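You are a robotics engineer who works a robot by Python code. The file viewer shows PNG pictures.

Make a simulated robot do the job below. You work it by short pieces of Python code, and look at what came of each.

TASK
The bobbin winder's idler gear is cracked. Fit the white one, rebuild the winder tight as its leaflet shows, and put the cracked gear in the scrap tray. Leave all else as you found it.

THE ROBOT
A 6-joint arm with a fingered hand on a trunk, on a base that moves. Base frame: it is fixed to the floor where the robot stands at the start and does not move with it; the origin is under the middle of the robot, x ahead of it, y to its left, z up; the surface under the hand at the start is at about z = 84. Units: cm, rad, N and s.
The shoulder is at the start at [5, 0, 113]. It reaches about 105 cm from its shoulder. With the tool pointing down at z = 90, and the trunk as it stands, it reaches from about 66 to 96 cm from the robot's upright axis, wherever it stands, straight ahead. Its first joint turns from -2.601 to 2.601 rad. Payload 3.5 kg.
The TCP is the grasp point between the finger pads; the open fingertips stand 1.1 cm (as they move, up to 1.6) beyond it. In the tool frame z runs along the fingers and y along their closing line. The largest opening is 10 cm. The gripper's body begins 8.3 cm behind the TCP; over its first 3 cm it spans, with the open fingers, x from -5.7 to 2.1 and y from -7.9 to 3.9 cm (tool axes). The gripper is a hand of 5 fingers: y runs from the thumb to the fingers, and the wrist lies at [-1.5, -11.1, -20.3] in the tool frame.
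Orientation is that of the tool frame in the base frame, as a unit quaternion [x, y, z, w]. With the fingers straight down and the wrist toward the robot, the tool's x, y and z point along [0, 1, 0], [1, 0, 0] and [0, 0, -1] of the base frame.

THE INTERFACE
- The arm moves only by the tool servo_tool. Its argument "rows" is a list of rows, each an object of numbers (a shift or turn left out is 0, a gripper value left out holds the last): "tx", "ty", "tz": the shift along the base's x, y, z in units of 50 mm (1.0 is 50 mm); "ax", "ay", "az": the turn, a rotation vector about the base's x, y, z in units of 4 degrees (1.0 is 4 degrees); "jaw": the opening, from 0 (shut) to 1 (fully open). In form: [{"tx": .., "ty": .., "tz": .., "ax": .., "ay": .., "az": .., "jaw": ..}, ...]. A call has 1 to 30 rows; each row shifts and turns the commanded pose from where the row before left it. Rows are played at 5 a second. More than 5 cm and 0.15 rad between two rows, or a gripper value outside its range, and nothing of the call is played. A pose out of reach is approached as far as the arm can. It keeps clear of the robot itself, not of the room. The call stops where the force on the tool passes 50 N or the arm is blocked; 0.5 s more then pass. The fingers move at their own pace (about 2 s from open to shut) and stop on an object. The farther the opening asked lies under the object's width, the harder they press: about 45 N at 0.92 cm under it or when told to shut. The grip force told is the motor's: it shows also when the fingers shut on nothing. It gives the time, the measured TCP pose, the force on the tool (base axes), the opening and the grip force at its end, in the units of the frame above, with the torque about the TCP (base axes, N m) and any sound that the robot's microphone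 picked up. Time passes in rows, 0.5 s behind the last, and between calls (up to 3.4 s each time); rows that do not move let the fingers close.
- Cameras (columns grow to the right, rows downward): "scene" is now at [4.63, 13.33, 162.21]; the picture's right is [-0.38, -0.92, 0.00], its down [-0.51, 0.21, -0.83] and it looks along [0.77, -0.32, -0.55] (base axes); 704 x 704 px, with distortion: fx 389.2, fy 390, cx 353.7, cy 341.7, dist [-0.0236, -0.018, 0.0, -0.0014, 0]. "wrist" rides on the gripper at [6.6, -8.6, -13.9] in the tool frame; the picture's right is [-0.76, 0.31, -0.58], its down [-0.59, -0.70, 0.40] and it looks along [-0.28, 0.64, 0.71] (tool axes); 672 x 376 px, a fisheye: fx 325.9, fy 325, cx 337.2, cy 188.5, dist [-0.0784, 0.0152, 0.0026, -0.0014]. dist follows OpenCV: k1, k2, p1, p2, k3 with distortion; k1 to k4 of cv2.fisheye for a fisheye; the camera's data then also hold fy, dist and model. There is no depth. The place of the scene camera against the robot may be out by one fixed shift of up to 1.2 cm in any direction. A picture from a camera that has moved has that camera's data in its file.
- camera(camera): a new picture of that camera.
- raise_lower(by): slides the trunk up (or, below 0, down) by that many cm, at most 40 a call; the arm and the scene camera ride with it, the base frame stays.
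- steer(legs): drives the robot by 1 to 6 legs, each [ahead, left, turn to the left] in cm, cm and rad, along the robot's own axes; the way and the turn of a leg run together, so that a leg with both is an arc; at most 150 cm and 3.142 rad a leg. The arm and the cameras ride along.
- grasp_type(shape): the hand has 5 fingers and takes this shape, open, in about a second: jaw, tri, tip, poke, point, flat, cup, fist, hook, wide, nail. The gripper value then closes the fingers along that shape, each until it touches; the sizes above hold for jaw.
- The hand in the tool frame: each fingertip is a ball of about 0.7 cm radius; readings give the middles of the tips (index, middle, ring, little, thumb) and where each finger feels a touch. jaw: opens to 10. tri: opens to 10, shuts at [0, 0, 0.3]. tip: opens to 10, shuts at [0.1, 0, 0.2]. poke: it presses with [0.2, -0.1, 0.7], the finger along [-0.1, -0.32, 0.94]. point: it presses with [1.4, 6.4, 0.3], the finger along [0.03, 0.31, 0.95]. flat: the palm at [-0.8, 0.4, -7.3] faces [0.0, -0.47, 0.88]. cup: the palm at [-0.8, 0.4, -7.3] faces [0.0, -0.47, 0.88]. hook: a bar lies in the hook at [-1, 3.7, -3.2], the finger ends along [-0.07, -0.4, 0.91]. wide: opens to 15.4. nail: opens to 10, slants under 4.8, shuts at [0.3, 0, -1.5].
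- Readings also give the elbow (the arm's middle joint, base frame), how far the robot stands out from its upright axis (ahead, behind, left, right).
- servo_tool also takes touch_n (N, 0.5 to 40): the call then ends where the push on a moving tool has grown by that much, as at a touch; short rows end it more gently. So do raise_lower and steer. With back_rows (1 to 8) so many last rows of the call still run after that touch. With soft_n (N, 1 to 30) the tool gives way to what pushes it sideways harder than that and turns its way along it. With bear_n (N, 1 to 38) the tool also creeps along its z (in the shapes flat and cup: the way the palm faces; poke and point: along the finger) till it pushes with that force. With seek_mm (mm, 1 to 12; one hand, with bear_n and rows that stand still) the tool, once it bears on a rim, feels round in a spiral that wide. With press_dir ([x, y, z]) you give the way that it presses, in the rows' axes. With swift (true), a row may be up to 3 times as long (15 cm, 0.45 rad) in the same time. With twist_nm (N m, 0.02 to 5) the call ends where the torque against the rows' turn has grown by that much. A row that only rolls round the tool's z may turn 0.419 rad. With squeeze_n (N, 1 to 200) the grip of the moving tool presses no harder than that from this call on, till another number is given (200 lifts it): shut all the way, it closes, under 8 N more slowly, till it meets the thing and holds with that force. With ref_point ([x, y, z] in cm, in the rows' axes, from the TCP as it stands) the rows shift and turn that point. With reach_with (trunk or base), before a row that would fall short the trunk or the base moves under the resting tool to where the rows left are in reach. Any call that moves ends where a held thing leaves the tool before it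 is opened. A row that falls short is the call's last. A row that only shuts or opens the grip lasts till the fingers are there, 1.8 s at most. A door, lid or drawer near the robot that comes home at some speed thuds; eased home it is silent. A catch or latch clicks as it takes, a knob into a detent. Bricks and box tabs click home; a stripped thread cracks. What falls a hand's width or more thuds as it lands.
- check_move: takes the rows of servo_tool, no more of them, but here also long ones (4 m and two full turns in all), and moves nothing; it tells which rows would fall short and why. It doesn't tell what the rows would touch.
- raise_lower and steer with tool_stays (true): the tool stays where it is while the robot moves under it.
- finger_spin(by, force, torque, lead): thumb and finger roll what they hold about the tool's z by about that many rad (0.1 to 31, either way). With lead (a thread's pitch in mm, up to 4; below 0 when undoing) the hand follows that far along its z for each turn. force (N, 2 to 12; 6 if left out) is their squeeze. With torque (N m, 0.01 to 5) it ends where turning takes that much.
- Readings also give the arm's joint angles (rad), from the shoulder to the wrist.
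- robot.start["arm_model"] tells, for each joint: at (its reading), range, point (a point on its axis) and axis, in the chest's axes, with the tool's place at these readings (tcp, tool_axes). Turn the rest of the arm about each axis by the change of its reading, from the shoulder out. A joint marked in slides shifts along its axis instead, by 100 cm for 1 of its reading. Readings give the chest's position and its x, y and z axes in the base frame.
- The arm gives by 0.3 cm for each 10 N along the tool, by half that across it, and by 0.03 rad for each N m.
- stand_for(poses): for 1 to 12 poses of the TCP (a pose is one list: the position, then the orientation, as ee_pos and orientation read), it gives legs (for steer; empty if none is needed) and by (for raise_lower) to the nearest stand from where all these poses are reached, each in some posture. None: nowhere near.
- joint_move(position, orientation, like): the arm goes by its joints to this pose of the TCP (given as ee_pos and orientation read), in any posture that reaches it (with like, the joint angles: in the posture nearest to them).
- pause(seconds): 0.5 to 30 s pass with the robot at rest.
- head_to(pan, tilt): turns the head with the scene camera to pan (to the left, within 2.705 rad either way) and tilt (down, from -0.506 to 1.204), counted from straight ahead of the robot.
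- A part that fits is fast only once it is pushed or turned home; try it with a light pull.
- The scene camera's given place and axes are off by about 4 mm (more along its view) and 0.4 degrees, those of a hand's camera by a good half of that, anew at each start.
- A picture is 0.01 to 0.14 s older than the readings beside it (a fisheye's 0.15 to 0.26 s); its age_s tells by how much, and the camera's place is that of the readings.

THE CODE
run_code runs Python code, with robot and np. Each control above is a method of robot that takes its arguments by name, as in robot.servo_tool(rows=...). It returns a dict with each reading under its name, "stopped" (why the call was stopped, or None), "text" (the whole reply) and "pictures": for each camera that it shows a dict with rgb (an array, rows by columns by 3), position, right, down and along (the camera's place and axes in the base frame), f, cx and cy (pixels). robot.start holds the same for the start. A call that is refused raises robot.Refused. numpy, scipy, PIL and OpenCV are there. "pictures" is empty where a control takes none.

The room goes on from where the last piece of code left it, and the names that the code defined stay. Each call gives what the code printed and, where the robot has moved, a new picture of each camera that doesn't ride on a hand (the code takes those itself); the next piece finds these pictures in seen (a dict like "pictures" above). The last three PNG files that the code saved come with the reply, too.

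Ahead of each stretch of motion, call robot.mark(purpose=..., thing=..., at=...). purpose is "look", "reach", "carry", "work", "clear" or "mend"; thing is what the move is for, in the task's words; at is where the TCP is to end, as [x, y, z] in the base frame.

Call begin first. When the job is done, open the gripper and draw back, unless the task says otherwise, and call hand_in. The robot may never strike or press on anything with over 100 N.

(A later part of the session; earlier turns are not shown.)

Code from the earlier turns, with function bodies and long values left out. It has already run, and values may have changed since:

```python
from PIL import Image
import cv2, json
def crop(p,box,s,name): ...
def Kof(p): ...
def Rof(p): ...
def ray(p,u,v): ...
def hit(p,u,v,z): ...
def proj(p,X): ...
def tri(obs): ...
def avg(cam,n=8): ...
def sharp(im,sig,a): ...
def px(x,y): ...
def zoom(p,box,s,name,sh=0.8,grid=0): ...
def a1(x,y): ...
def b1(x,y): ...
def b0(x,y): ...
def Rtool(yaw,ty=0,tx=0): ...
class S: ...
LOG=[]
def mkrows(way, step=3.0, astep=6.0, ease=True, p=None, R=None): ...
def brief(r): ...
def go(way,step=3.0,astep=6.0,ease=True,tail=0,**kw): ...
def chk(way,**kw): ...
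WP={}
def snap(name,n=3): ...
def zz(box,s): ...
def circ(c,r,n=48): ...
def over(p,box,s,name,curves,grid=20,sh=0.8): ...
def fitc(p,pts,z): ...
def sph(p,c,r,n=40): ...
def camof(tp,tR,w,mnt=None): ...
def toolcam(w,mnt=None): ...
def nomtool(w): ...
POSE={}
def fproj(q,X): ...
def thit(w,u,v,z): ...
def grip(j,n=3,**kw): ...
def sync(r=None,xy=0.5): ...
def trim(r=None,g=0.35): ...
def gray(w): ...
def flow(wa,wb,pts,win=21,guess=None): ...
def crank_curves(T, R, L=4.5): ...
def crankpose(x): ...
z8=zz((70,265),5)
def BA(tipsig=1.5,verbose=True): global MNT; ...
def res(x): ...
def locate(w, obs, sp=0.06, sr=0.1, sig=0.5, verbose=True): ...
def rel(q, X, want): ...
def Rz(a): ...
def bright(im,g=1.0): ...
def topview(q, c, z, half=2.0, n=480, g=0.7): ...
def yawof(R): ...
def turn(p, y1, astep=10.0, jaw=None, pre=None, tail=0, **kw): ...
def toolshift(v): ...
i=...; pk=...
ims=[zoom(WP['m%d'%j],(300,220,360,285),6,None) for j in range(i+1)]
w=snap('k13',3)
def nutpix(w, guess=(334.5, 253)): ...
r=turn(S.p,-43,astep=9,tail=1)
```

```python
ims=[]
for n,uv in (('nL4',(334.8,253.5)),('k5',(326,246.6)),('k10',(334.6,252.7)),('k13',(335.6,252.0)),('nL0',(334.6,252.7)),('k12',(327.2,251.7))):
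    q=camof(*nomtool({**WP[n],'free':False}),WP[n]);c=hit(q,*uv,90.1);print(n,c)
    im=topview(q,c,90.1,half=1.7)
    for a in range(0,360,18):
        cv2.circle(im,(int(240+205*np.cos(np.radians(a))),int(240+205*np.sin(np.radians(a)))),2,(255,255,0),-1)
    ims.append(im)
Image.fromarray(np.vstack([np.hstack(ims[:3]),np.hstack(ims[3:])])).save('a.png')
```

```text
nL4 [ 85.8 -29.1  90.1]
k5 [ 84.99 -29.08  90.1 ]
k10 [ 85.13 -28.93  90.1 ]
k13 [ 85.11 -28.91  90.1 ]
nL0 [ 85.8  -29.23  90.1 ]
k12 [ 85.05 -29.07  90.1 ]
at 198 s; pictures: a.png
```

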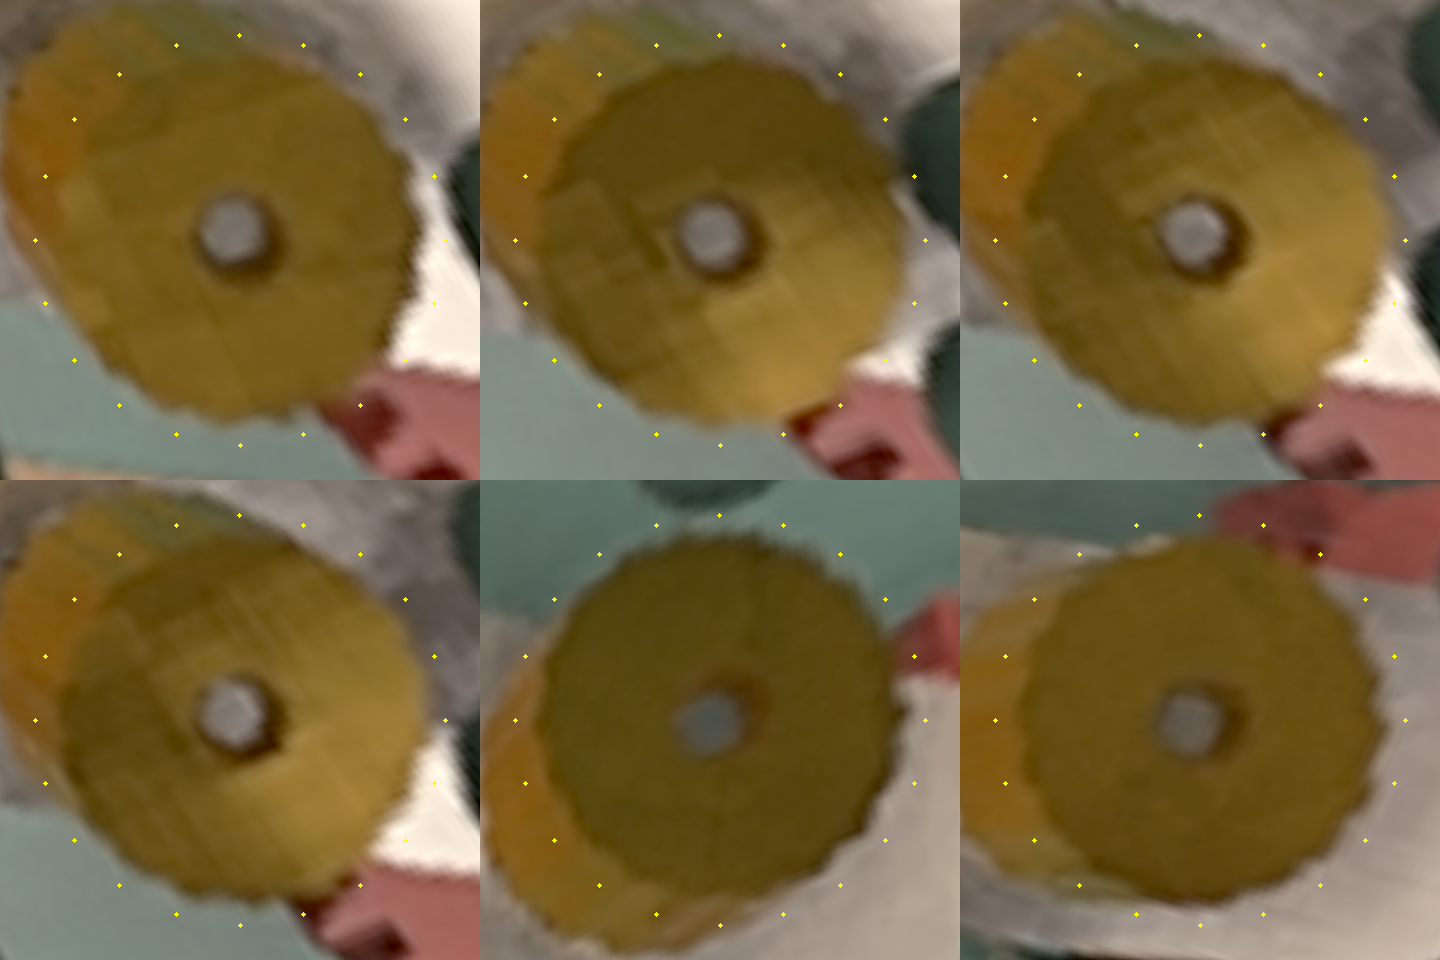

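```python
r=grip(0.36,n=0)
r=turn([85.12,-28.95,89.78],-70,astep=10,tail=1,touch_n=4)
w=snap('k16',3);print(nutpix(w))
r=grip(0.10,n=3,squeeze_n=36)
w=snap('k17',3);print(nutpix(w))
Image.fromarray(bright(np.hstack([zoom(WP['k%d'%i],(295,205,375,295),6,None,grid=10) for i in (16,17)]),0.7)).save('a.png')
```

```text
t 199.5 pos [85.0, -28.86, 89.9] d [-0.1   0.1  -0.08] drot [ 0.26 -0.01  0.03] F [-0.3, 0.3, 0.2] T [-0.01, 0.0, 0.01] gap 3.71 gf 0.0 stop None
   > mean force: [1.08, 0.2, 0.03]
   > joints allow a turn about the tool's z of: [1.222, -2.269]
[[0.84, 2.47, 0.34], [-0.94, 2.48, 0.4], [-2.32, -1.81, -4.25], [-3.3, -1.59, -5.12], [-0.04, -2.61, 0.24]]
t 201.3 pos [85.06, -28.93, 89.81] d [-0.06  0.02  0.03] drot [ 0.04 -0.23  0.04] F [0.3, 0.6, -0.5] T [-0.01, -0.01, -0.03] gap 3.71 gf 0.2 stop None
   > joints allow a turn about the tool's z of: [0.698, -2.618]
[335.8  251.46]
t 203.4 pos [84.72, -28.99, 89.83] d [-0.4  -0.04  0.05] drot [-0.23 -0.04 -0.08] F [-8.4, -2.4, 0.2] T [-0.02, 0.01, -0.13] gap 1.4 gf 20.0 stop None
   > mean force: [-2.81, -1.14, 0.15]
   > touch: [[0.84, 1.18, 0.36], [-0.71, 0.92, 0.3], -, -, [0.07, -1.09, 0.19]]
   > joints allow a turn about the tool's z of: [0.698, -2.618]
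[[0.99, 1.68, 0.4], [-0.85, 1.3, 0.3], [-2.28, -1.97, -5.48], [-3.14, -1.74, -6.22], [-0.06, -1.56, 0.14]]
[330.73 247.97]
at 203 s; pictures: scene, a.png
```

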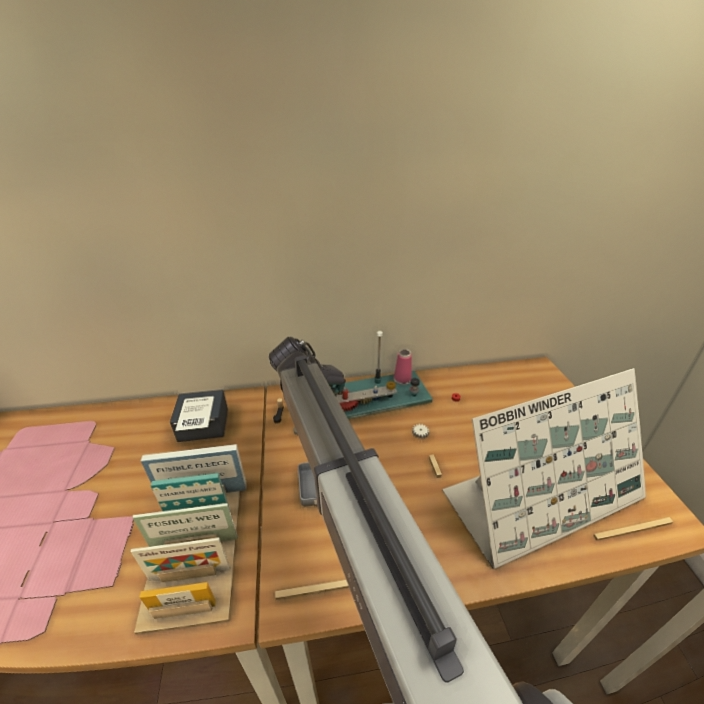

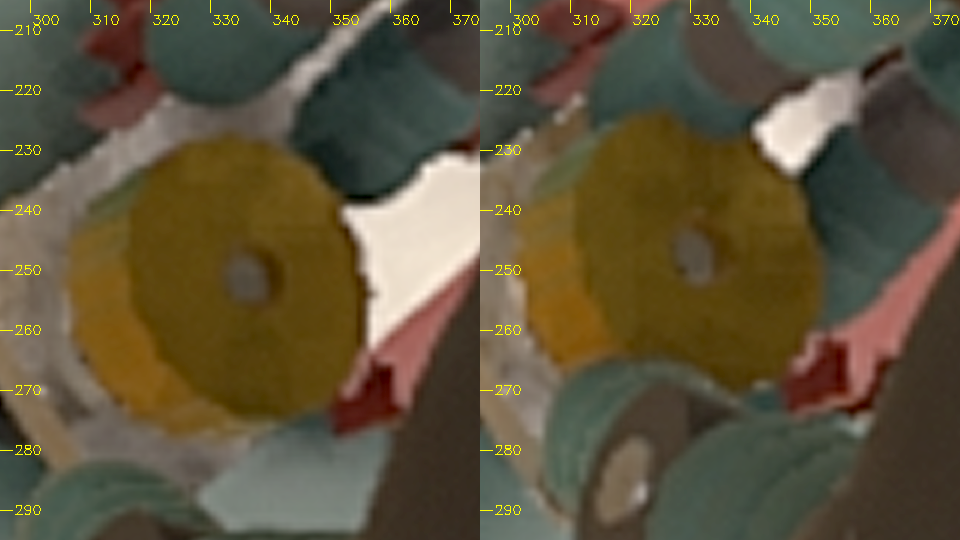

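```python
def tf(r=None):
    r=r or S.last; return S.R.T@np.array(r['force'])
r=grip(0.33,n=0)
r=go([(S.p+toolshift([0.17,0]),)],ease=False,tail=2)
w=snap('k18',3);uv=nutpix(w);print(uv,thit(w,uv[0]+1.1,uv[1]-0.2,-0.3))
```

```text
t 206.4 pos [84.74, -29.06, 89.76] d [-0.38 -0.11 -0.02] drot [-0.23 -0.04 -0.08] F [0.5, -0.6, -0.4] T [0.0, -0.02, 0.05] gap 3.59 gf 0.0 stop None
   > mean force: [-0.43, -0.4, 0.24]
   > joints allow a turn about the tool's z of: [0.873, -2.618]
[[0.78, 2.44, 0.34], [-0.88, 2.24, 0.2], [-2.48, -1.68, -4.09], [-3.29, -1.65, -4.94], [0.01, -2.36, 0.16]]
t 207.1 pos [85.26, -28.95, 89.79] d [-0.02 -0.06  0.01] drot [-0.25  0.07 -0.08] F [-0.1, 0.2, 0.1] T [-0.02, 0.01, 0.02] gap 3.59 gf 0.1 stop None
   > mean force: [-0.24, 0.4, -0.21]
   > joints allow a turn about the tool's z of: [0.698, -2.618]
[338.62 254.73] [-0.31 -0.03 -0.3 ]
at 207 s; pictures: scene
```

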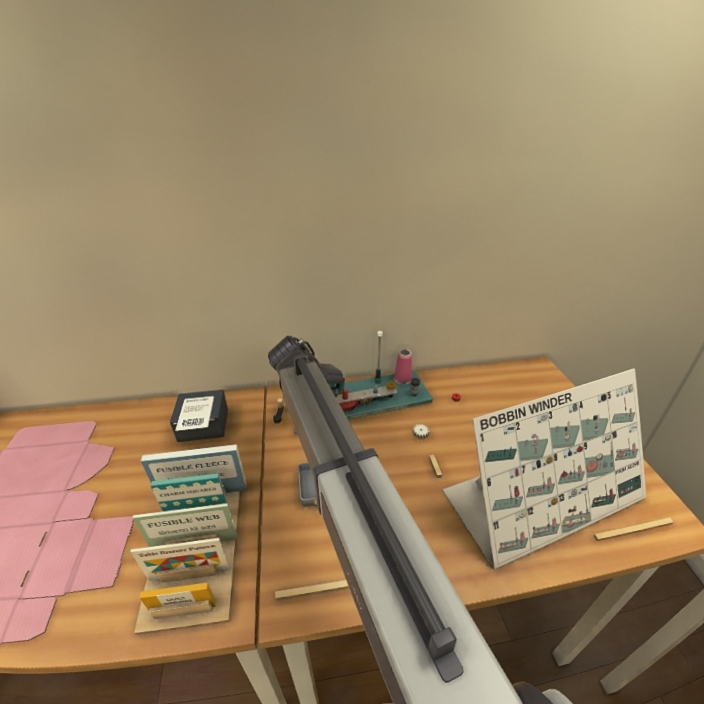

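```python
for sq in (14,26,38):
    r=grip(0.0,n=2,squeeze_n=sq); w=snap('k19',2); uv=nutpix(w); print('  tool F',tf(),'nut',thit(w,uv[0]+1.1,uv[1]-0.2,-0.3))
    if np.hypot(*tf()[:2])>6.5: break
zoom(w,(295,205,375,295),8,'a.png',grid=10)
```

```text
t 209.0 pos [85.27, -28.95, 89.75] d [-0.01 -0.06 -0.03] drot [-0.23 -0.04 -0.08] F [0.6, 0.5, 0.0] T [-0.01, -0.02, -0.01] gap 2.24 gf 9.9 stop None
   > mean force: [-0.02, -0.36, 0.11]
   > touch: [[0.48, 1.08, 0.45], [-0.47, 1.17, 0.3], -, -, [0.11, -1.17, 0.15]]
   > joints allow a turn about the tool's z of: [0.698, -2.618]
[[0.94, 1.59, 0.4], [-0.92, 1.78, 0.34], [-2.41, -1.67, -4.18], [-3.25, -1.65, -5.17], [0.03, -1.82, 0.17]]
  tool F [ 0.73 -0.26  0.  ] nut [-0.3  -0.05 -0.3 ]
t 210.1 pos [85.29, -28.93, 89.76] d [ 0.01 -0.04 -0.02] drot [-0.23 -0.04 -0.08] F [1.9, 1.0, 0.0] T [-0.05, -0.02, -0.01] gap 1.15 gf 26.0 stop None
   > mean force: [0.73, 0.38, -0.07]
   > touch: [[0.74, 0.84, 0.3], [-0.69, 1.17, 0.27], -, -, [-0.07, -1.22, 0.16]]
   > joints allow a turn about the tool's z of: [0.698, -2.618]
[[1.01, 0.99, 0.29], [-0.96, 1.5, 0.3], [-2.26, -2.07, -5.32], [-3.19, -1.68, -6.19], [-0.11, -1.67, 0.2]]
  tool F [ 2.13 -0.29  0.  ] nut [-0.35  0.03 -0.3 ]
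t 210.8 pos [85.36, -28.92, 89.65] d [ 0.08 -0.03 -0.13] drot [-0.34 -0.06  0.04] F [0.8, 3.4, 0.1] T [-0.05, 0.0, 0.1] gap 1.16 gf 38.0 stop None
   > mean force: [2.59, 2.11, -0.08]
   > touch: [[0.6, 1.04, 0.29], [-0.84, 1.24, 0.33], -, -, [-0.12, -1.16, 0.11]]
   > joints allow a turn about the tool's z of: [0.698, -2.618]
[[0.83, 1.25, 0.27], [-1.07, 1.51, 0.33], [-2.23, -1.9, -5.54], [-3.26, -1.66, -6.22], [-0.18, -1.69, 0.18]]
  tool F [ 1.91 -2.92 -0.1 ] nut [-0.36  0.11 -0.3 ]
at 211 s; pictures: scene, a.png
```

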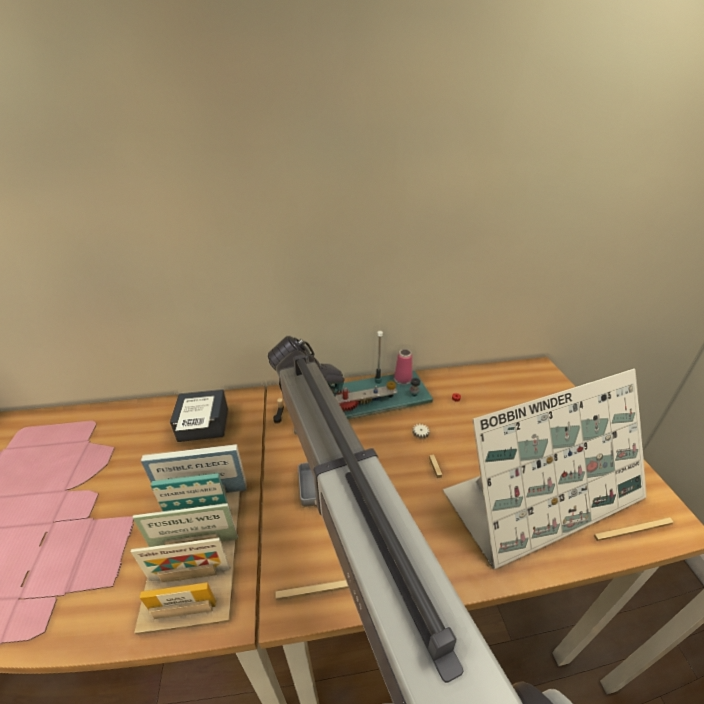

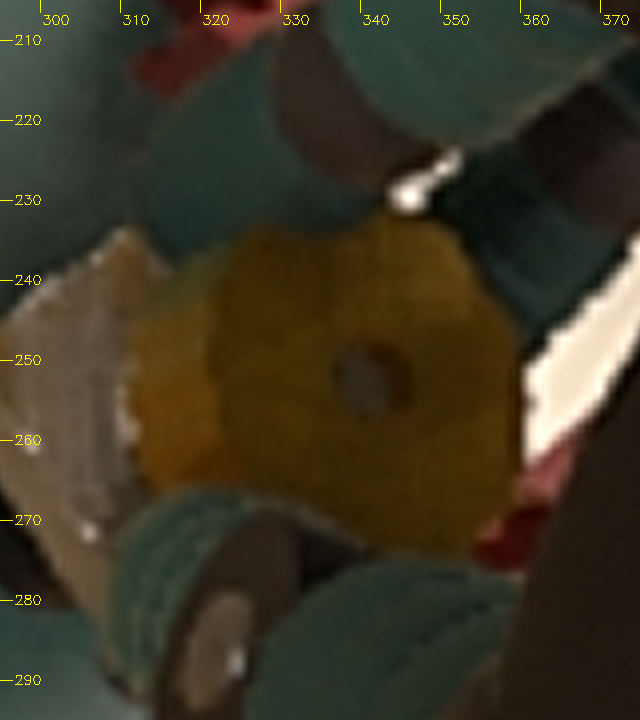

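```python
def turnc(c,off,y1,astep=10,jaw=None,dz=0,ease=True,tail=0,**kw):
    # roll about the upright axis through c (x,y); the part lies at 'off' in the tool frame
    y0=yawof(S.R);n=max(1,int(np.ceil(abs(y1-y0)/15)));z0=S.p[2];way=[]
    for i in range(n):
        R=Rtool(y0+(y1-y0)*(i+1)/n);p=np.array([c[0],c[1],0])-R@np.array([off[0],off[1],0]);p[2]=z0+dz*(i+1)/n;way.append((p,R,jaw))
    return go(way,astep=astep,ease=ease,tail=tail,**kw)
OFF=np.array([-0.28,0.0]);cL=(S.p+toolshift(OFF))[:2];print(cL)
pk=0
for i in range(10):
    r=turnc(cL,OFF,yawof(S.R)+(12 if i<2 else 7),astep=4,ease=False); print('    ',r['fingertips'][0],r['fingertips'][1],r['fingertips'][4],tf())
    snap('m%d'%i,2)
    tz=-r['wrist_torque'][2]
    if tz<pk-0.08 or tz>0.75 or np.hypot(*r['force'][:2])>8 or abs(r['fingertips'][4][0])>0.8: break
    pk=max(pk,tz)
ims=[zoom(WP['m%d'%j],(305,220,365,285),4.5,None) for j in range(i+1)]
while len(ims)<10: ims.append(ims[0]*0)
Image.fromarray(bright(np.vstack([np.hstack(ims[:5]),np.hstack(ims[5:])]),0.7)).save('a.png')
```

```text
[ 85.02 -28.99]
t 211.8 pos [85.2, -28.89, 89.68] d [-0.05 -0.05 -0.1 ] drot [-0.41 -0.24  0.05] F [-0.6, -0.9, 0.5] T [0.0, -0.02, -0.04] gap 1.25 gf 38.1 stop None
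   > touch: [[0.6, 0.98, 0.28], [-0.78, 1.16, 0.29], -, -, [0.28, -1.12, 0.2]]
   > joints allow a turn about the tool's z of: [1.047, -2.443]
     [0.74, 1.32, 0.3] [-1.08, 1.47, 0.36] [0.27, -1.62, 0.17] [-0.99  0.45 -0.5 ]
t 212.7 pos [85.06, -29.06, 89.71] d [-0.16 -0.27 -0.07] drot [-0.26  0.02 -0.57] F [-4.6, -6.3, -0.2] T [-0.04, -0.03, -0.27] gap 1.25 gf 37.7 stop None
   > touch: [[0.69, 1.05, 0.4], [-0.72, 1.11, 0.28], -, -, [0.47, -1.12, 0.2]]
   > joints allow a turn about the tool's z of: [1.222, -2.269]
     [0.95, 1.4, 0.4] [-0.95, 1.22, 0.32] [0.59, -1.58, 0.18] [-7.69  1.34  0.2 ]
t 213.6 pos [85.01, -28.99, 89.6] d [-0.18 -0.22 -0.18] drot [-0.26 -0.25 -0.43] F [-3.9, -4.3, -0.2] T [-0.08, -0.04, -0.23] gap 1.28 gf 37.7 stop None
   > touch: [[0.77, 1.05, 0.38], [-0.8, 1.2, 0.23], -, -, [0.45, -1.07, 0.08]]
   > joints allow a turn about the tool's z of: [1.396, -2.094]
     [0.95, 1.4, 0.4] [-1.05, 1.17, 0.16] [0.55, -1.49, 0.07] [-5.8  -0.32  0.2 ]
t 214.5 pos [85.44, -28.48, 89.67] d [ 0.27  0.27 -0.11] drot [-0.08 -0.57 -0.1 ] F [5.2, 5.3, 0.2] T [-0.12, -0.17, -0.09] gap 0.78 gf 37.7 stop None
   > touch: [[0.5, 0.56, 0.0], [-0.62, 1.15, 0.36], -, -, [-1.7, -0.79, -0.25]]
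   > joints allow a turn about the tool's z of: [1.396, -1.92]
     [0.92, 0.39, 0.05] [-0.69, 1.44, 0.31] [-1.99, -1.07, -0.15] [ 7.25  1.6  -0.2 ]
at 214 s; pictures: scene, a.png
```

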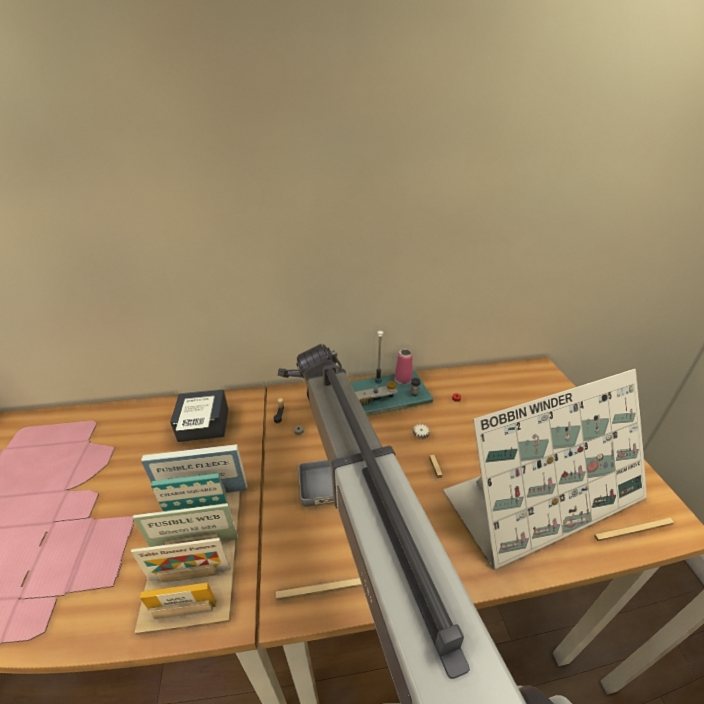

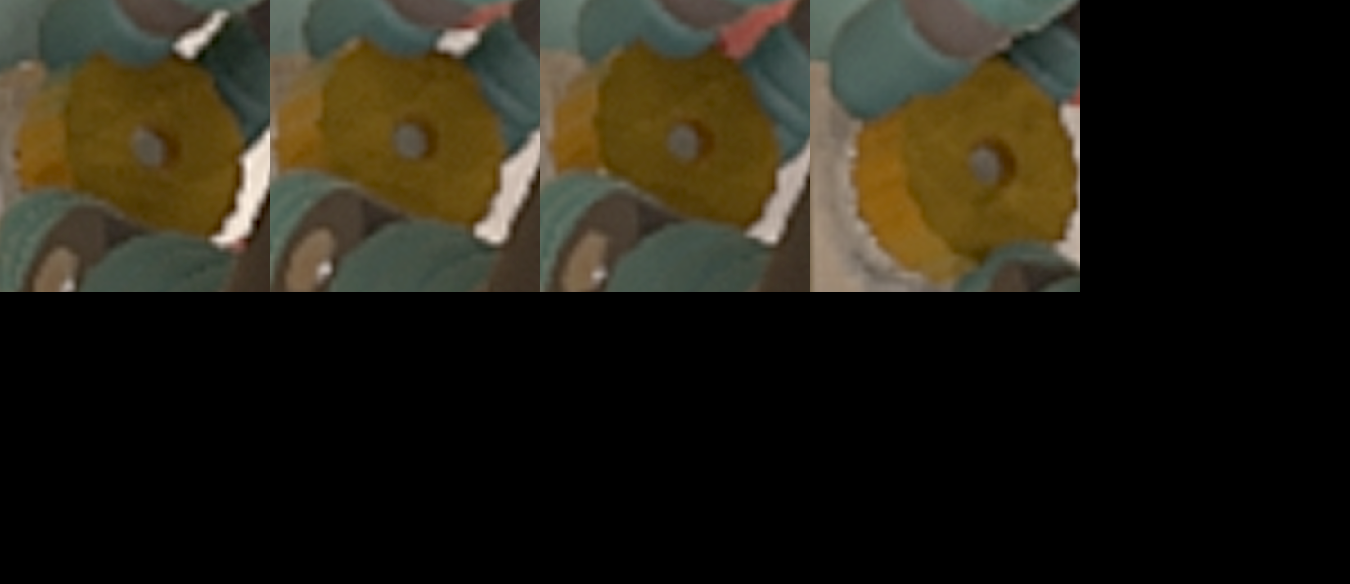

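```python
r=grip(0.38,n=2)
w=snap('k20',4);uv=nutpix(w,(338,254));print(uv)
ims=[]
for n in ('k12','k18','m1','m2','m3','k20'):
    uv=nutpix(WP[n],(327,251.7) if n=='k12' else (338,254))+[1.1,-0.2]
    q=camof(*nomtool({**WP[n],'free':False}),WP[n]);c=hit(q,*uv,90.1);print(n,c)
    im=topview(q,c,90.1,half=1.7)
    for a in range(0,360,18):
        cv2.circle(im,(int(240+205*np.cos(np.radians(a))),int(240+205*np.sin(np.radians(a)))),2,(255,255,0),-1)
    ims.append(im)
Image.fromarray(np.vstack([np.hstack(ims[:3]),np.hstack(ims[3:])])).save('a.png')
```

```text
t 217.7 pos [85.5, -28.48, 89.72] d [ 0.33  0.27 -0.06] drot [-0.62 -1.   -0.1 ] F [0.2, -0.7, 0.5] T [0.01, 0.01, -0.01] gap 3.87 gf 0.0 stop None
   > mean force: [0.42, 0.15, -0.02]
   > joints allow a turn about the tool's z of: [1.396, -1.92]
[[0.85, 2.56, 0.43], [-0.93, 2.66, 0.46], [-2.42, -1.6, -4.01], [-3.28, -1.62, -4.91], [-0.09, -2.69, 0.26]]
[344.74 259.43]
k12 [ 85.02 -29.05  90.1 ]
k18 [ 85.   -28.98  90.1 ]
m1 [ 85.03 -29.08  90.1 ]
m2 [ 84.95 -29.01  90.1 ]
m3 [ 85.15 -29.01  90.1 ]
k20 [ 85.01 -29.05  90.1 ]
at 218 s; pictures: scene, a.png
```

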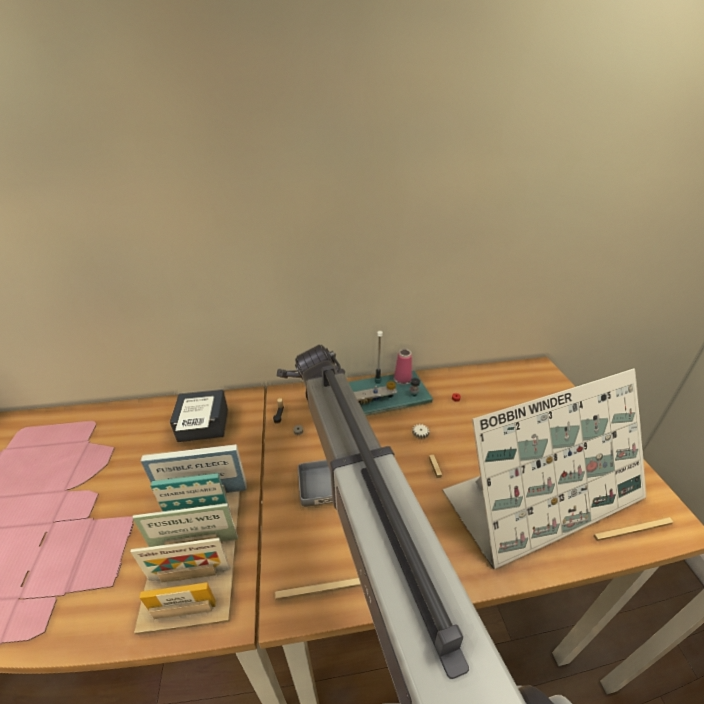

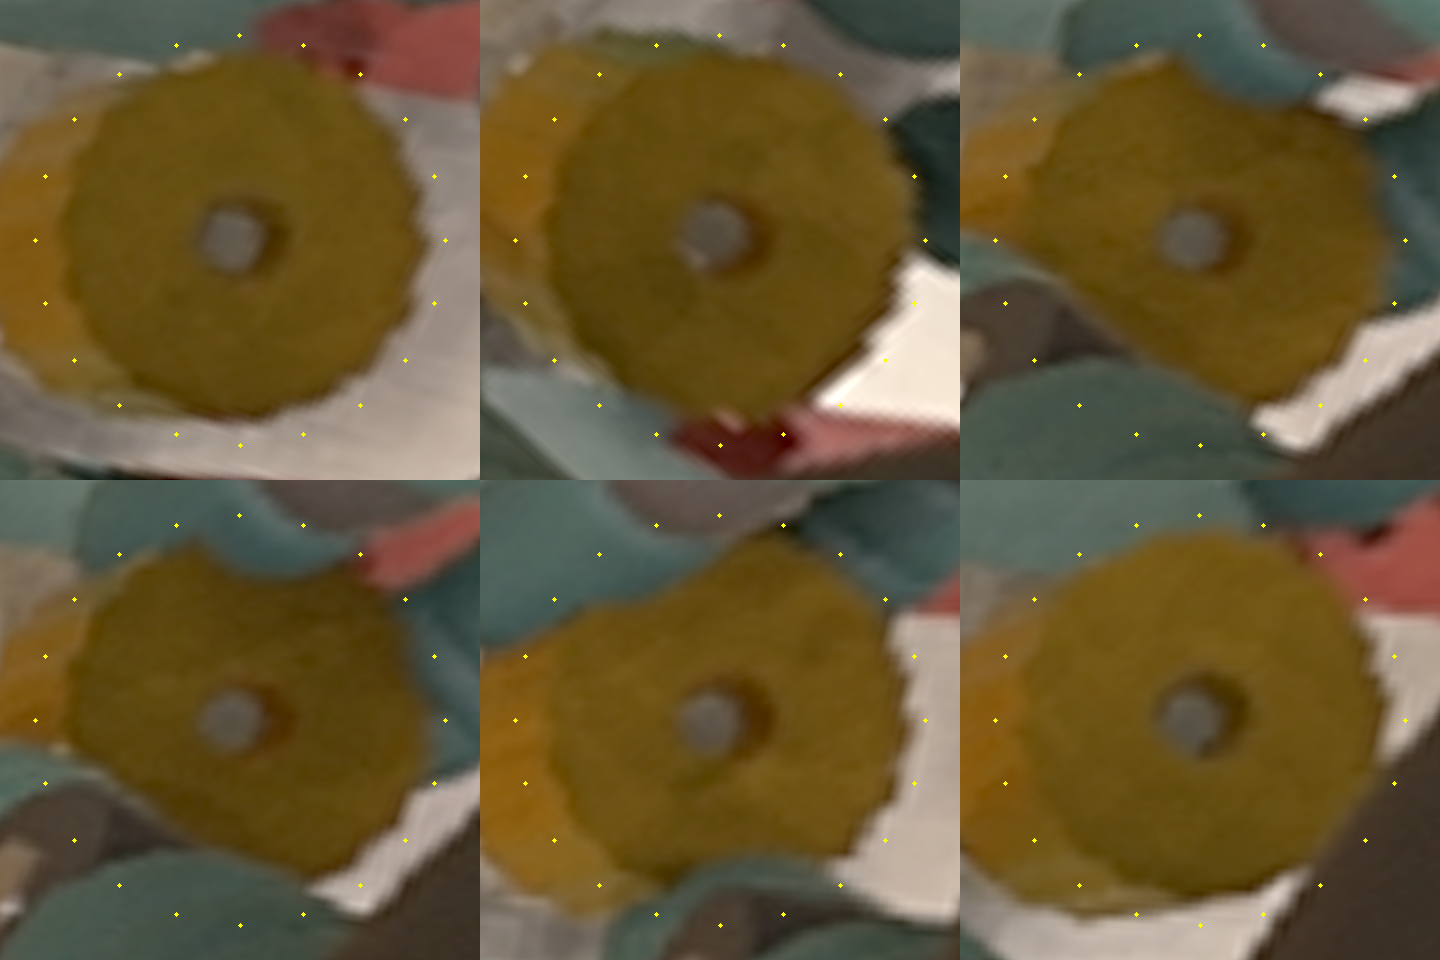

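```python
cL=np.array([85.02,-29.01]);OFF=np.array([-0.2,0.0])
r=turnc(cL,OFF,-88,astep=13,tail=1)
w=snap('k21',3);uv=nutpix(w,(337,253));print(uv,thit(w,uv[0]+1.1,uv[1]-0.2,-0.3))
r=grip(0.0,n=1,squeeze_n=9)
r=turnc(cL,OFF,-50,astep=10,ease=False); print(r['fingertips'])
if r['wrist_torque'][2]>-0.06 and np.hypot(*r['force'][:2])<5:
    r=turnc(cL,OFF,48,astep=11,tail=1); print(r['fingertips'])
w=snap('k22',3)
Image.fromarray(bright(np.hstack([zoom(WP['k%d'%i],(300,220,365,285),8,None,grid=10) for i in (21,22)]),0.7)).save('a.png')
```

```text
t 219.5 pos [85.15, -28.93, 89.66] d [-0.07  0.07 -0.12] drot [-0.34 -0.24  0.29] F [0.0, 0.7, -0.1] T [0.01, 0.02, 0.0] gap 3.87 gf 0.1 stop None
   > joints allow a turn about the tool's z of: [0.524, -2.967]
[337.81 253.24] [-0.24  0.02 -0.3 ]
t 221.0 pos [85.15, -28.9, 89.64] d [-0.07  0.1  -0.14] drot [-0.34 -0.12  0.29] F [-0.3, 0.5, -0.1] T [0.0, -0.01, -0.01] gap 1.88 gf 6.4 stop None
   > mean force: [-0.11, -0.18, 0.0]
   > touch: [[0.43, 1.19, 0.51], [-0.5, 1.2, 0.41], -, -, [0.03, -1.17, 0.27]]
   > joints allow a turn about the tool's z of: [0.524, -2.967]
[[0.85, 1.54, 0.46], [-0.76, 1.6, 0.48], [-2.36, -1.71, -4.38], [-3.16, -1.73, -5.31], [0.04, -1.85, 0.31]]
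t 222.3 pos [85.16, -28.79, 89.7] d [-0.01  0.09 -0.08] drot [ 0.11  0.04 -0.01] F [2.2, 0.5, 1.0] T [0.01, 0.02, -0.1] gap 1.8 gf 9.0 stop None
   > touch: [[0.48, 1.11, 0.25], [-0.61, 1.15, 0.45], -, -, [0.09, -1.11, 0.26]]
   > joints allow a turn about the tool's z of: [1.047, -2.269]
[[0.93, 1.32, 0.26], [-1.04, 1.51, 0.45], [-2.33, -1.97, -5.37], [-3.2, -1.69, -6.21], [0.41, -1.64, 0.36]]
at 222 s; pictures: scene, a.png
```

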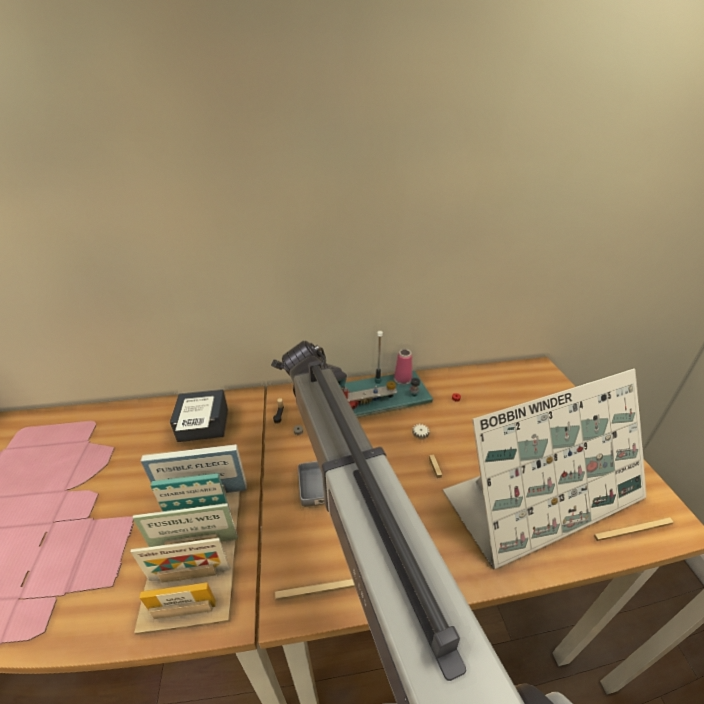

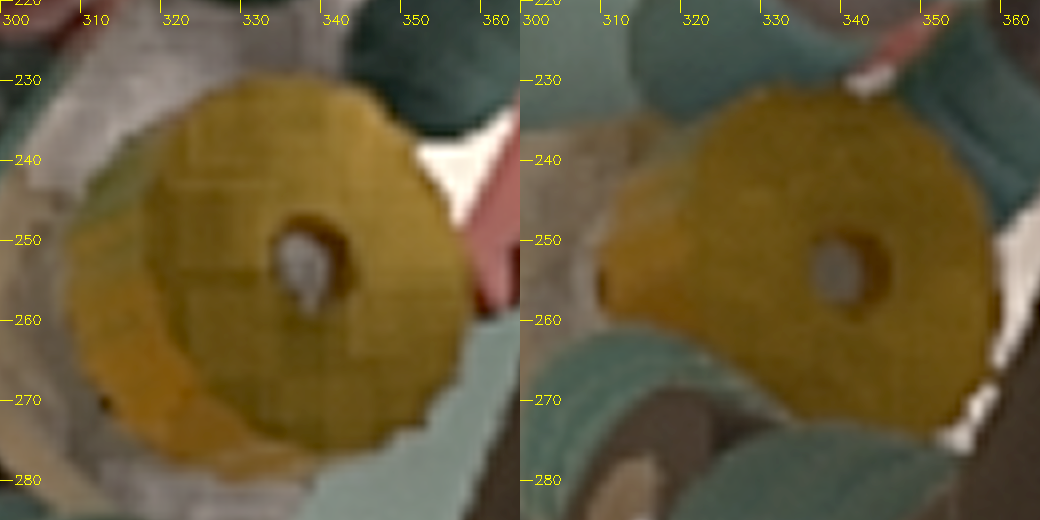

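```python
from scipy.ndimage import map_coordinates
def profile(q,c,z=90.1):
    ang=np.radians(np.arange(0,360,1.0));rr=np.linspace(1.1,1.5,41)
    X=c[0]+np.outer(np.cos(ang),rr);Y=c[1]+np.outer(np.sin(ang),rr)
    uv=fproj(q,np.stack([X.ravel(),Y.ravel(),np.full(X.size,z)],1))
    im=np.stack([map_coordinates(q['rgbf'][...,k],[uv[:,1],uv[:,0]],order=3).reshape(X.shape) for k in range(3)],-1)
    i=im[:,:5].mean(1);o=im[:,-5:].mean(1);d=o-i;n2=(d**2).sum(1)
    t=np.clip(((im-i[:,None])*d[:,None]).sum(-1)/n2[:,None],0,1)
    return ang,1.5-0.4*t.mean(1),np.sqrt(n2)
from scipy.ndimage import gaussian_filter1d as gf1
def phase(q,c,N=20,z=90.1):
    a,r_,ct=profile(q,c,z);wt=((ct>40)&(abs(r_-1.3)<0.12))*1.0
    base=gf1(r_*wt,9,mode='wrap')/(gf1(wt,9,mode='wrap')+1e-6)
    s=(wt*(r_-base)*np.exp(1j*N*a)).sum()/wt.sum()*2
    return np.degrees(np.angle(s))/N,abs(s),wt.sum()
q=POSE['cr8'];c=hit(q,*z8(295,371),90.1)
print([(N,round(phase(q,c,N)[1],3)) for N in range(14,26)])
for n in ('H','nL0','nL1','nL2','nL3','nL4','k4','k5','k6','k7','k8','k9','k10','k11','k12','k13','k14','k15','k16','k17','k18','k19','m0','m1','m2','m3','k20','k21','k22'):
    g={'H':(303.5,265),'nL3':(341,258),'k4':(346,274.7),'k5':(325,246.6),'k12':(326,251.7),'k20':(344,259),'k6':(330,251)}.get(n,(336,253))
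    uv=nutpix(WP[n],g)+[1.1,-0.2];q=camof(*nomtool({**WP[n],'free':False}),WP[n]);c=hit(q,*uv,90.1)
    print(n,'yaw %.0f'%yawof(q['tR']),np.round(phase(q,c),3).tolist())
```

```text
[(14, np.float64(0.001)), (15, np.float64(0.005)), (16, np.float64(0.004)), (17, np.float64(0.003)), (18, np.float64(0.023)), (19, np.float64(0.004)), (20, np.float64(0.003)), (21, np.float64(0.001)), (22, np.float64(0.002)), (23, np.float64(0.002)), (24, np.float64(0.002)), (25, np.float64(0.002))]
H yaw -9 [5.824, 0.005, 259.0]
nL0 yaw -9 [2.086, 0.003, 293.0]
nL1 yaw -9 [6.695, 0.002, 300.0]
nL2 yaw 3 [2.941, 0.006, 302.0]
nL3 yaw 64 [1.566, 0.003, 247.0]
nL4 yaw -95 [4.812, 0.002, 230.0]
k4 yaw -68 [6.107, 0.015, 119.0]
k5 yaw -90 [-3.377, 0.003, 238.0]
k6 yaw -90 [2.484, 0.002, 251.0]
k7 yaw -90 [-3.805, 0.006, 253.0]
k8 yaw -63 [3.445, 0.018, 132.0]
k9 yaw 48 [-6.789, 0.01, 217.0]
k10 yaw -88 [-4.788, 0.004, 258.0]
k11 yaw -88 [-4.331, 0.006, 216.0]
k12 yaw -46 [-3.756, 0.004, 235.0]
k13 yaw -88 [-2.623, 0.003, 253.0]
k14 yaw -88 [-3.4, 0.008, 228.0]
k15 yaw -43 [-6.453, 0.006, 226.0]
k16 yaw -70 [-3.846, 0.005, 226.0]
k17 yaw -70 [3.95, 0.004, 122.0]
k18 yaw -70 [-0.265, 0.005, 223.0]
k19 yaw -70 [6.181, 0.012, 120.0]
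m0 yaw -58 [-7.967, 0.011, 127.0]
m1 yaw -47 [-5.171, 0.004, 162.0]
m2 yaw -39 [0.104, 0.008, 173.0]
m3 yaw -32 [-6.776, 0.012, 163.0]
k20 yaw -32 [0.925, 0.002, 213.0]
k21 yaw -88 [-8.768, 0.003, 250.0]
k22 yaw -50 [-8.82, 0.009, 176.0]
at 222 s; pictures: none, as the robot has not moved
```

```python
print('cr8',phase(POSE['cr8'],hit(POSE['cr8'],*z8(295,371),90.1),18))
for n in ('H','nL0','nL1','nL2','nL3','nL4','k4','k5','k6','k7','k8','k9','k10','k11','k12','k13','k14','k15','k16','k17','k18','k19','m0','m1','m2','m3','k20','k21','k22'):
    g={'H':(303.5,265),'nL3':(341,258),'k4':(346,274.7),'k5':(325,246.6),'k12':(326,251.7),'k20':(344,259),'k6':(330,251)}.get(n,(336,253))
    uv=nutpix(WP[n],g)+[1.1,-0.2];q=camof(*nomtool({**WP[n],'free':False}),WP[n]);c=hit(q,*uv,90.1)
    print(n,'yaw %.0f'%yawof(q['tR']),np.round(phase(q,c,18),3).tolist())
```

```text
cr8 (np.float64(-8.940403664670873), np.float64(0.022548661953994253), np.float64(355.0))
H yaw -9 [-7.617, 0.009, 259.0]
nL0 yaw -9 [-7.879, 0.015, 293.0]
nL1 yaw -9 [-8.234, 0.02, 300.0]
nL2 yaw 3 [-6.016, 0.008, 302.0]
nL3 yaw 64 [-6.447, 0.017, 247.0]
nL4 yaw -95 [-5.735, 0.015, 230.0]
k4 yaw -68 [-5.357, 0.011, 119.0]
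k5 yaw -90 [-2.001, 0.009, 238.0]
k6 yaw -90 [-3.246, 0.015, 251.0]
k7 yaw -90 [-3.166, 0.013, 253.0]
k8 yaw -63 [-2.761, 0.015, 132.0]
k9 yaw 48 [-2.98, 0.012, 217.0]
k10 yaw -88 [-4.272, 0.013, 258.0]
k11 yaw -88 [-2.689, 0.014, 216.0]
k12 yaw -46 [6.071, 0.008, 235.0]
k13 yaw -88 [3.303, 0.007, 253.0]
k14 yaw -88 [4.913, 0.009, 228.0]
k15 yaw -43 [6.759, 0.012, 226.0]
k16 yaw -70 [6.955, 0.013, 226.0]
k17 yaw -70 [4.592, 0.001, 122.0]
k18 yaw -70 [7.047, 0.009, 223.0]
k19 yaw -70 [-5.611, 0.005, 120.0]
m0 yaw -58 [2.629, 0.007, 127.0]
m1 yaw -47 [9.524, 0.019, 162.0]
m2 yaw -39 [-3.652, 0.01, 173.0]
m3 yaw -32 [4.194, 0.013, 163.0]
k20 yaw -32 [-4.765, 0.008, 213.0]
k21 yaw -88 [-3.59, 0.017, 250.0]
k22 yaw -50 [-1.043, 0.013, 176.0]
at 222 s; pictures: none, as the robot has not moved
```

```python
def nutphase(n,g=(337,253),z=90.1):
    uv=nutpix(WP[n],g)+[1.1,-0.2];q=camof(*nomtool({**WP[n],'free':False}),WP[n]);c=hit(q,*uv,z);return np.round(phase(q,c,18,z),3).tolist()
for i,a in enumerate((-35,-20,-5,10,28,48)):
    r=turnc(cL,OFF,a,astep=7,ease=False,squeeze_n=18); snap('m%d'%i,3)
    print('    ',r['fingertips'][0],r['fingertips'][1],r['fingertips'][4],tf(),nutphase('m%d'%i))
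    if np.hypot(*r['force'][:2])>7 or abs(r['fingertips'][4][0])>0.8: break
```

```text
t 223.4 pos [85.18, -28.66, 89.67] d [ 0.05  0.19 -0.11] drot [-0.36 -0.06  0.03] F [4.2, 3.7, 0.5] T [0.01, -0.04, -0.08] gap 1.29 gf 18.1 stop None
   > touch: [[0.56, 1.0, 0.32], [-0.67, 1.28, 0.32], -, -, [-0.16, -1.14, 0.17]]
   > joints allow a turn about the tool's z of: [1.396, -2.094]
     [0.88, 1.02, 0.31] [-0.79, 1.56, 0.43] [0.17, -1.46, 0.23] [ 5.44  1.32 -0.5 ] [5.291, 0.003, 159.0]
t 224.3 pos [85.22, -28.56, 89.81] d [0.13 0.26 0.03] drot [-0.03 -0.16  0.05] F [1.8, 6.3, 1.1] T [-0.01, -0.01, -0.09] gap 1.29 gf 17.8 stop None
   > touch: [[0.48, 0.98, 0.16], [-0.68, 1.3, 0.39], -, -, [-0.27, -1.18, 0.11]]
   > joints allow a turn about the tool's z of: [1.571, -1.745]
     [0.88, 1.02, 0.31] [-0.84, 1.69, 0.44] [-0.02, -1.62, 0.28] [ 6.54 -0.46 -1.1 ] [0.642, 0.008, 187.0]
t 225.2 pos [84.98, -28.41, 89.61] d [-0.06  0.4  -0.17] drot [-0.18 -0.32 -0.11] F [1.0, 7.9, 0.1] T [0.05, -0.05, -0.05] gap 1.28 gf 18.0 stop None
   > touch: [[0.47, 0.93, 0.32], [-0.74, 1.36, 0.39], -, -, [-0.35, -1.08, 0.22]]
   > joints allow a turn about the tool's z of: [1.92, -1.571]
     [0.88, 1.02, 0.31] [-1.08, 1.77, 0.37] [-0.06, -1.53, 0.25] [ 7.96  0.31 -0.1 ] [-0.464, 0.005, 164.0]
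at 225 s; pictures: scene
```

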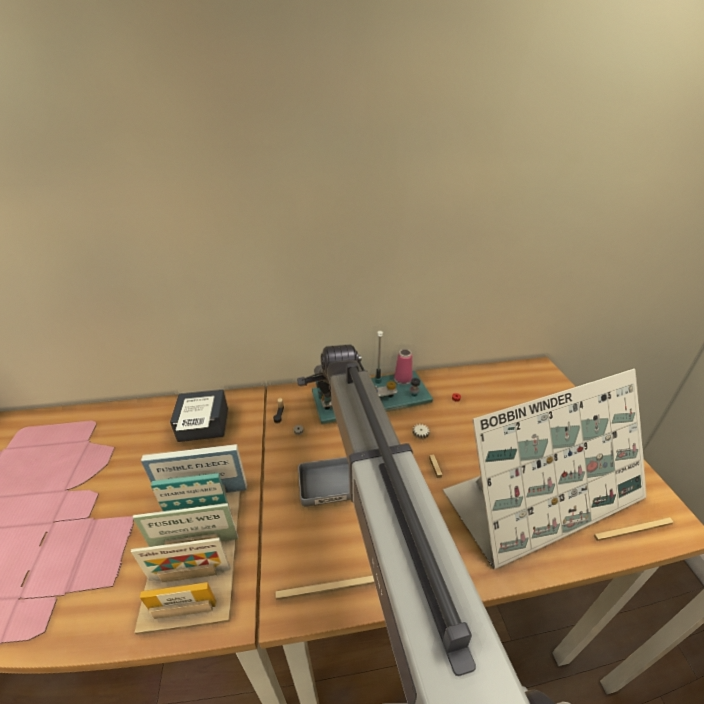

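```python
for i,a in enumerate((12,30,48)):
    r=turnc(cL,OFF,a,astep=7,ease=False,squeeze_n=8); snap('m%d'%i,3)
    print('    ',r['fingertips'][0],r['fingertips'][1],r['fingertips'][4],tf(),nutphase('m%d'%i,(341,257)))
    if np.hypot(*r['force'][:2])>8 or abs(r['fingertips'][4][0])>0.8: break
zoom(WP['m%d'%i],(295,205,375,295),8,'a.png',grid=10)
```

```text
t 226.1 pos [84.89, -28.47, 89.89] d [-0.09  0.34  0.11] drot [-0.23 -0.11 -0.23] F [-1.6, 5.3, -0.6] T [0.02, 0.0, 0.0] gap 1.5 gf 8.4 stop None
   > touch: [[0.57, 1.02, 0.34], [-0.64, 1.34, 0.48], -, -, [-0.21, -1.13, 0.31]]
   > joints allow a turn about the tool's z of: [2.269, -1.222]
     [0.91, 1.2, 0.3] [-0.85, 1.67, 0.4] [-0.03, -1.62, 0.33] [ 5.52 -0.46  0.6 ] [1.09, 0.004, 218.0]
t 227.1 pos [84.84, -28.72, 89.91] d [-0.08  0.12  0.13] drot [-0.1   0.06  0.16] F [-1.9, 5.2, 0.2] T [0.02, 0.05, -0.04] gap 1.54 gf 7.9 stop None
   > touch: [[0.49, 0.83, 0.27], [-0.69, 1.13, 0.45], -, -, [-0.25, -1.23, 0.33]]
   > joints allow a turn about the tool's z of: [2.618, -0.873]
     [0.72, 1.36, 0.42] [-0.85, 1.67, 0.4] [0.01, -1.68, 0.3] [ 5.45  0.95 -0.2 ] [3.21, 0.007, 218.0]
t 228.0 pos [84.69, -28.77, 89.84] d [-0.18  0.11  0.06] drot [ 0.11 -0.04  0.06] F [-3.0, 3.0, 1.2] T [0.01, 0.02, -0.04] gap 1.54 gf 8.0 stop None
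   > touch: [[0.47, 0.94, 0.4], [-0.7, 1.19, 0.4], -, -, [-0.25, -1.26, 0.32]]
   > joints allow a turn about the tool's z of: [2.793, -0.698]
     [0.72, 1.36, 0.42] [-0.85, 1.67, 0.4] [0.01, -1.68, 0.3] [ 4.24  0.22 -1.2 ] [4.076, 0.006, 215.0]
at 228 s; pictures: scene, a.png
```

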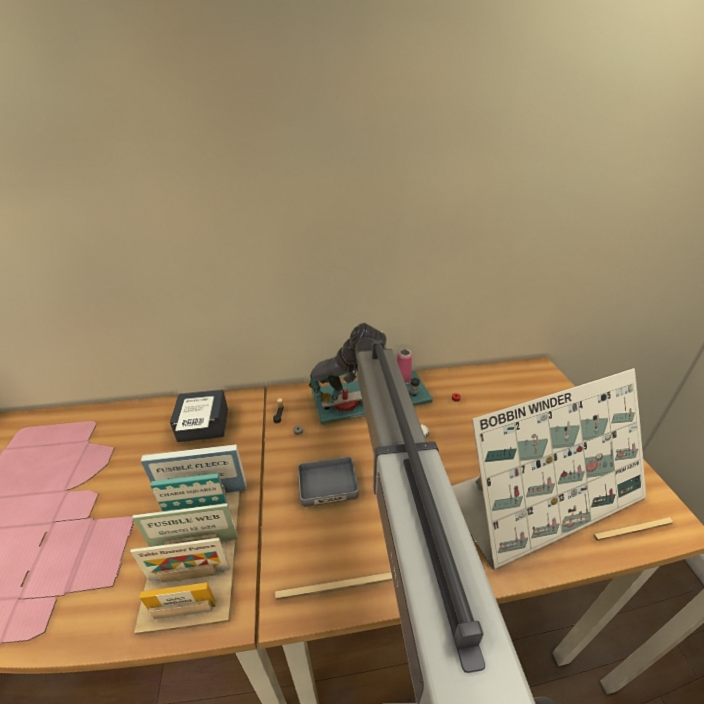

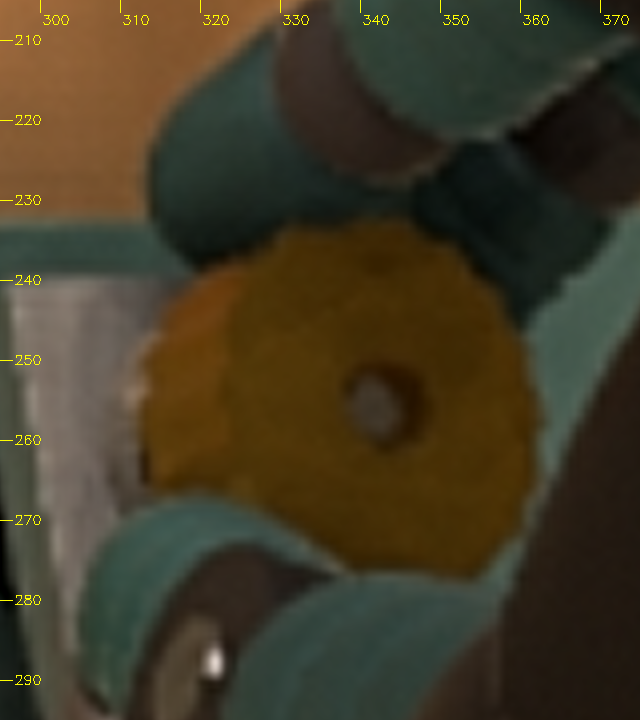

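```python
def brassmask(w,box=(295,215,375,295)):
    x0,y0,x1,y1=box;g=w['rgbf'][y0:y1,x0:x1];R_,G_,B_=g[...,0],g[...,1],g[...,2]
    m=(B_<0.42*G_+3)&(G_>0.5*R_)&(G_<0.92*R_)&(R_>25)
    m=cv2.morphologyEx(m.astype(np.uint8),cv2.MORPH_OPEN,np.ones((3,3),np.uint8))
    n,l,st,c=cv2.connectedComponentsWithStats(m);k=1+np.argmax(st[1:,4]);m=(l==k).astype(np.uint8)
    h=cv2.convexHull(cv2.findNonZero(m));mm=np.zeros_like(m);cv2.fillConvexPoly(mm,h,1)
    Y,X=np.nonzero(mm);return np.array([X.mean()+x0,Y.mean()+y0]),len(X)
def quiet(f,*a,**k):
    import io,contextlib
    with contextlib.redirect_stdout(io.StringIO()): return f(*a,**k)
def rollrows(c,off,y1,astep,dz=0):
    y0=yawof(S.R);n=max(1,int(np.ceil(abs(y1-y0)/15)));z0=S.p[2];way=[]
    for i in range(n):
        R=Rtool(y0+(y1-y0)*(i+1)/n);p=np.array([c[0],c[1],0])-R@np.array([off[0],off[1],0]);p[2]=z0+dz*(i+1)/n;way.append((p,R))
    return mkrows(way,astep=astep)
def stroke(c,off,y1,jaw,astep,dz=0,pre=0,tail=0,**kw):
    # one call: set the grip, then roll
    rows,p,R,_=rollrows(c,off,y1,astep,dz)
    rows=([dict(jaw=jaw)] if jaw is not None else [])+[dict(tx=0.0)]*pre+rows+[dict(tx=0.0)]*tail
    r=robot.servo_tool(rows=rows,**kw);S.p,S.R=p,R;S.last=r;LOG.append(r)
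    if jaw is not None:S.jaw=jaw
    return r
def line(r): 
    ex=[l for l in r['text'].split('\n') if l.startswith(('heard','stopped'))]
    return 't %.1f d %s F %s Tz %.2f gap %.2f gf %.1f th %s %s'%(r['time'],np.array(r['ee_pos'])-S.p,tf(r),r['wrist_torque'][2],r['finger_gap'],r['grip_force'],r['fingertips'][4],ex)
for n in ('k10','k13','k21'): print(n,brassmask(WP[n]),nutpix(WP[n],(336,253)))
OFF=np.array([-0.07,0.0]);S.p[2]=89.78
for i in range(3):
    r=stroke(cL,OFF,-88,0.35,15,dz=0.04,tail=1);w=snap('sl%d'%i,2);print('back',line(r),brassmask(w),nutpix(w,(336,253)),'z',round(S.p[2],2))
    r=stroke(cL,OFF,48,0.0,13,squeeze_n=6);print('turn',line(r))
    if np.hypot(*r['force'][:2])>5 or r['stopped']: break
Image.fromarray(bright(np.hstack([zoom(WP['sl%d'%j],(295,215,365,290),6,None,grid=10) for j in range(i+1)]),0.7)).save('a.png')
```

```text
k10 (array([329.44, 254.86]), 1921) [333.47 252.81]
k13 (array([330.22, 254.32]), 1929) [334.48 252.19]
k21 (array([333.59, 255.21]), 1973) [337.8  253.24]
back t 232.7 d [-0.08  0.12 -0.06] F [-0.28 -0.51 -0.7 ] Tz -0.02 gap 3.42 gf 0.0 th [0.04, -2.65, 0.23] [] (array([331.71, 252.73]), 2006) [335.21 251.25] z 89.82
turn t 236.6 d [-0.08 -0.05 -0.11] F [-1.13 -0.06 -0.5 ] Tz -0.02 gap 1.90 gf 5.7 th [-0.01, -1.73, 0.37] []
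back t 240.4 d [ 0.14  0.06 -0.05] F [-0.39 -0.41 -0.3 ] Tz -0.02 gap 3.49 gf 0.0 th [-0.05, -2.62, 0.32] [] (array([332.09, 254.17]), 2023) [335.25 252.63] z 89.86
turn t 244.2 d [ 0.11  0.01 -0.09] F [-4.15  2.12  0.2 ] Tz -0.01 gap 1.65 gf 5.7 th [-0.17, -1.88, 0.34] []
back t 249.0 d [-0.09  0.18 -0.27] F [-0.31  0.19 -1.2 ] Tz -0.02 gap 3.22 gf 0.0 th [-0.05, -2.47, 0.36] [] (array([332.77, 253.25]), 2029) [336.21 252.07] z 89.9
turn t 252.7 d [ 0.    0.12 -0.27] F [-0.65  1.52 -0.2 ] Tz -0.03 gap 1.73 gf 5.7 th [0.01, -1.89, 0.3] []
at 253 s; pictures: scene, a.png
```

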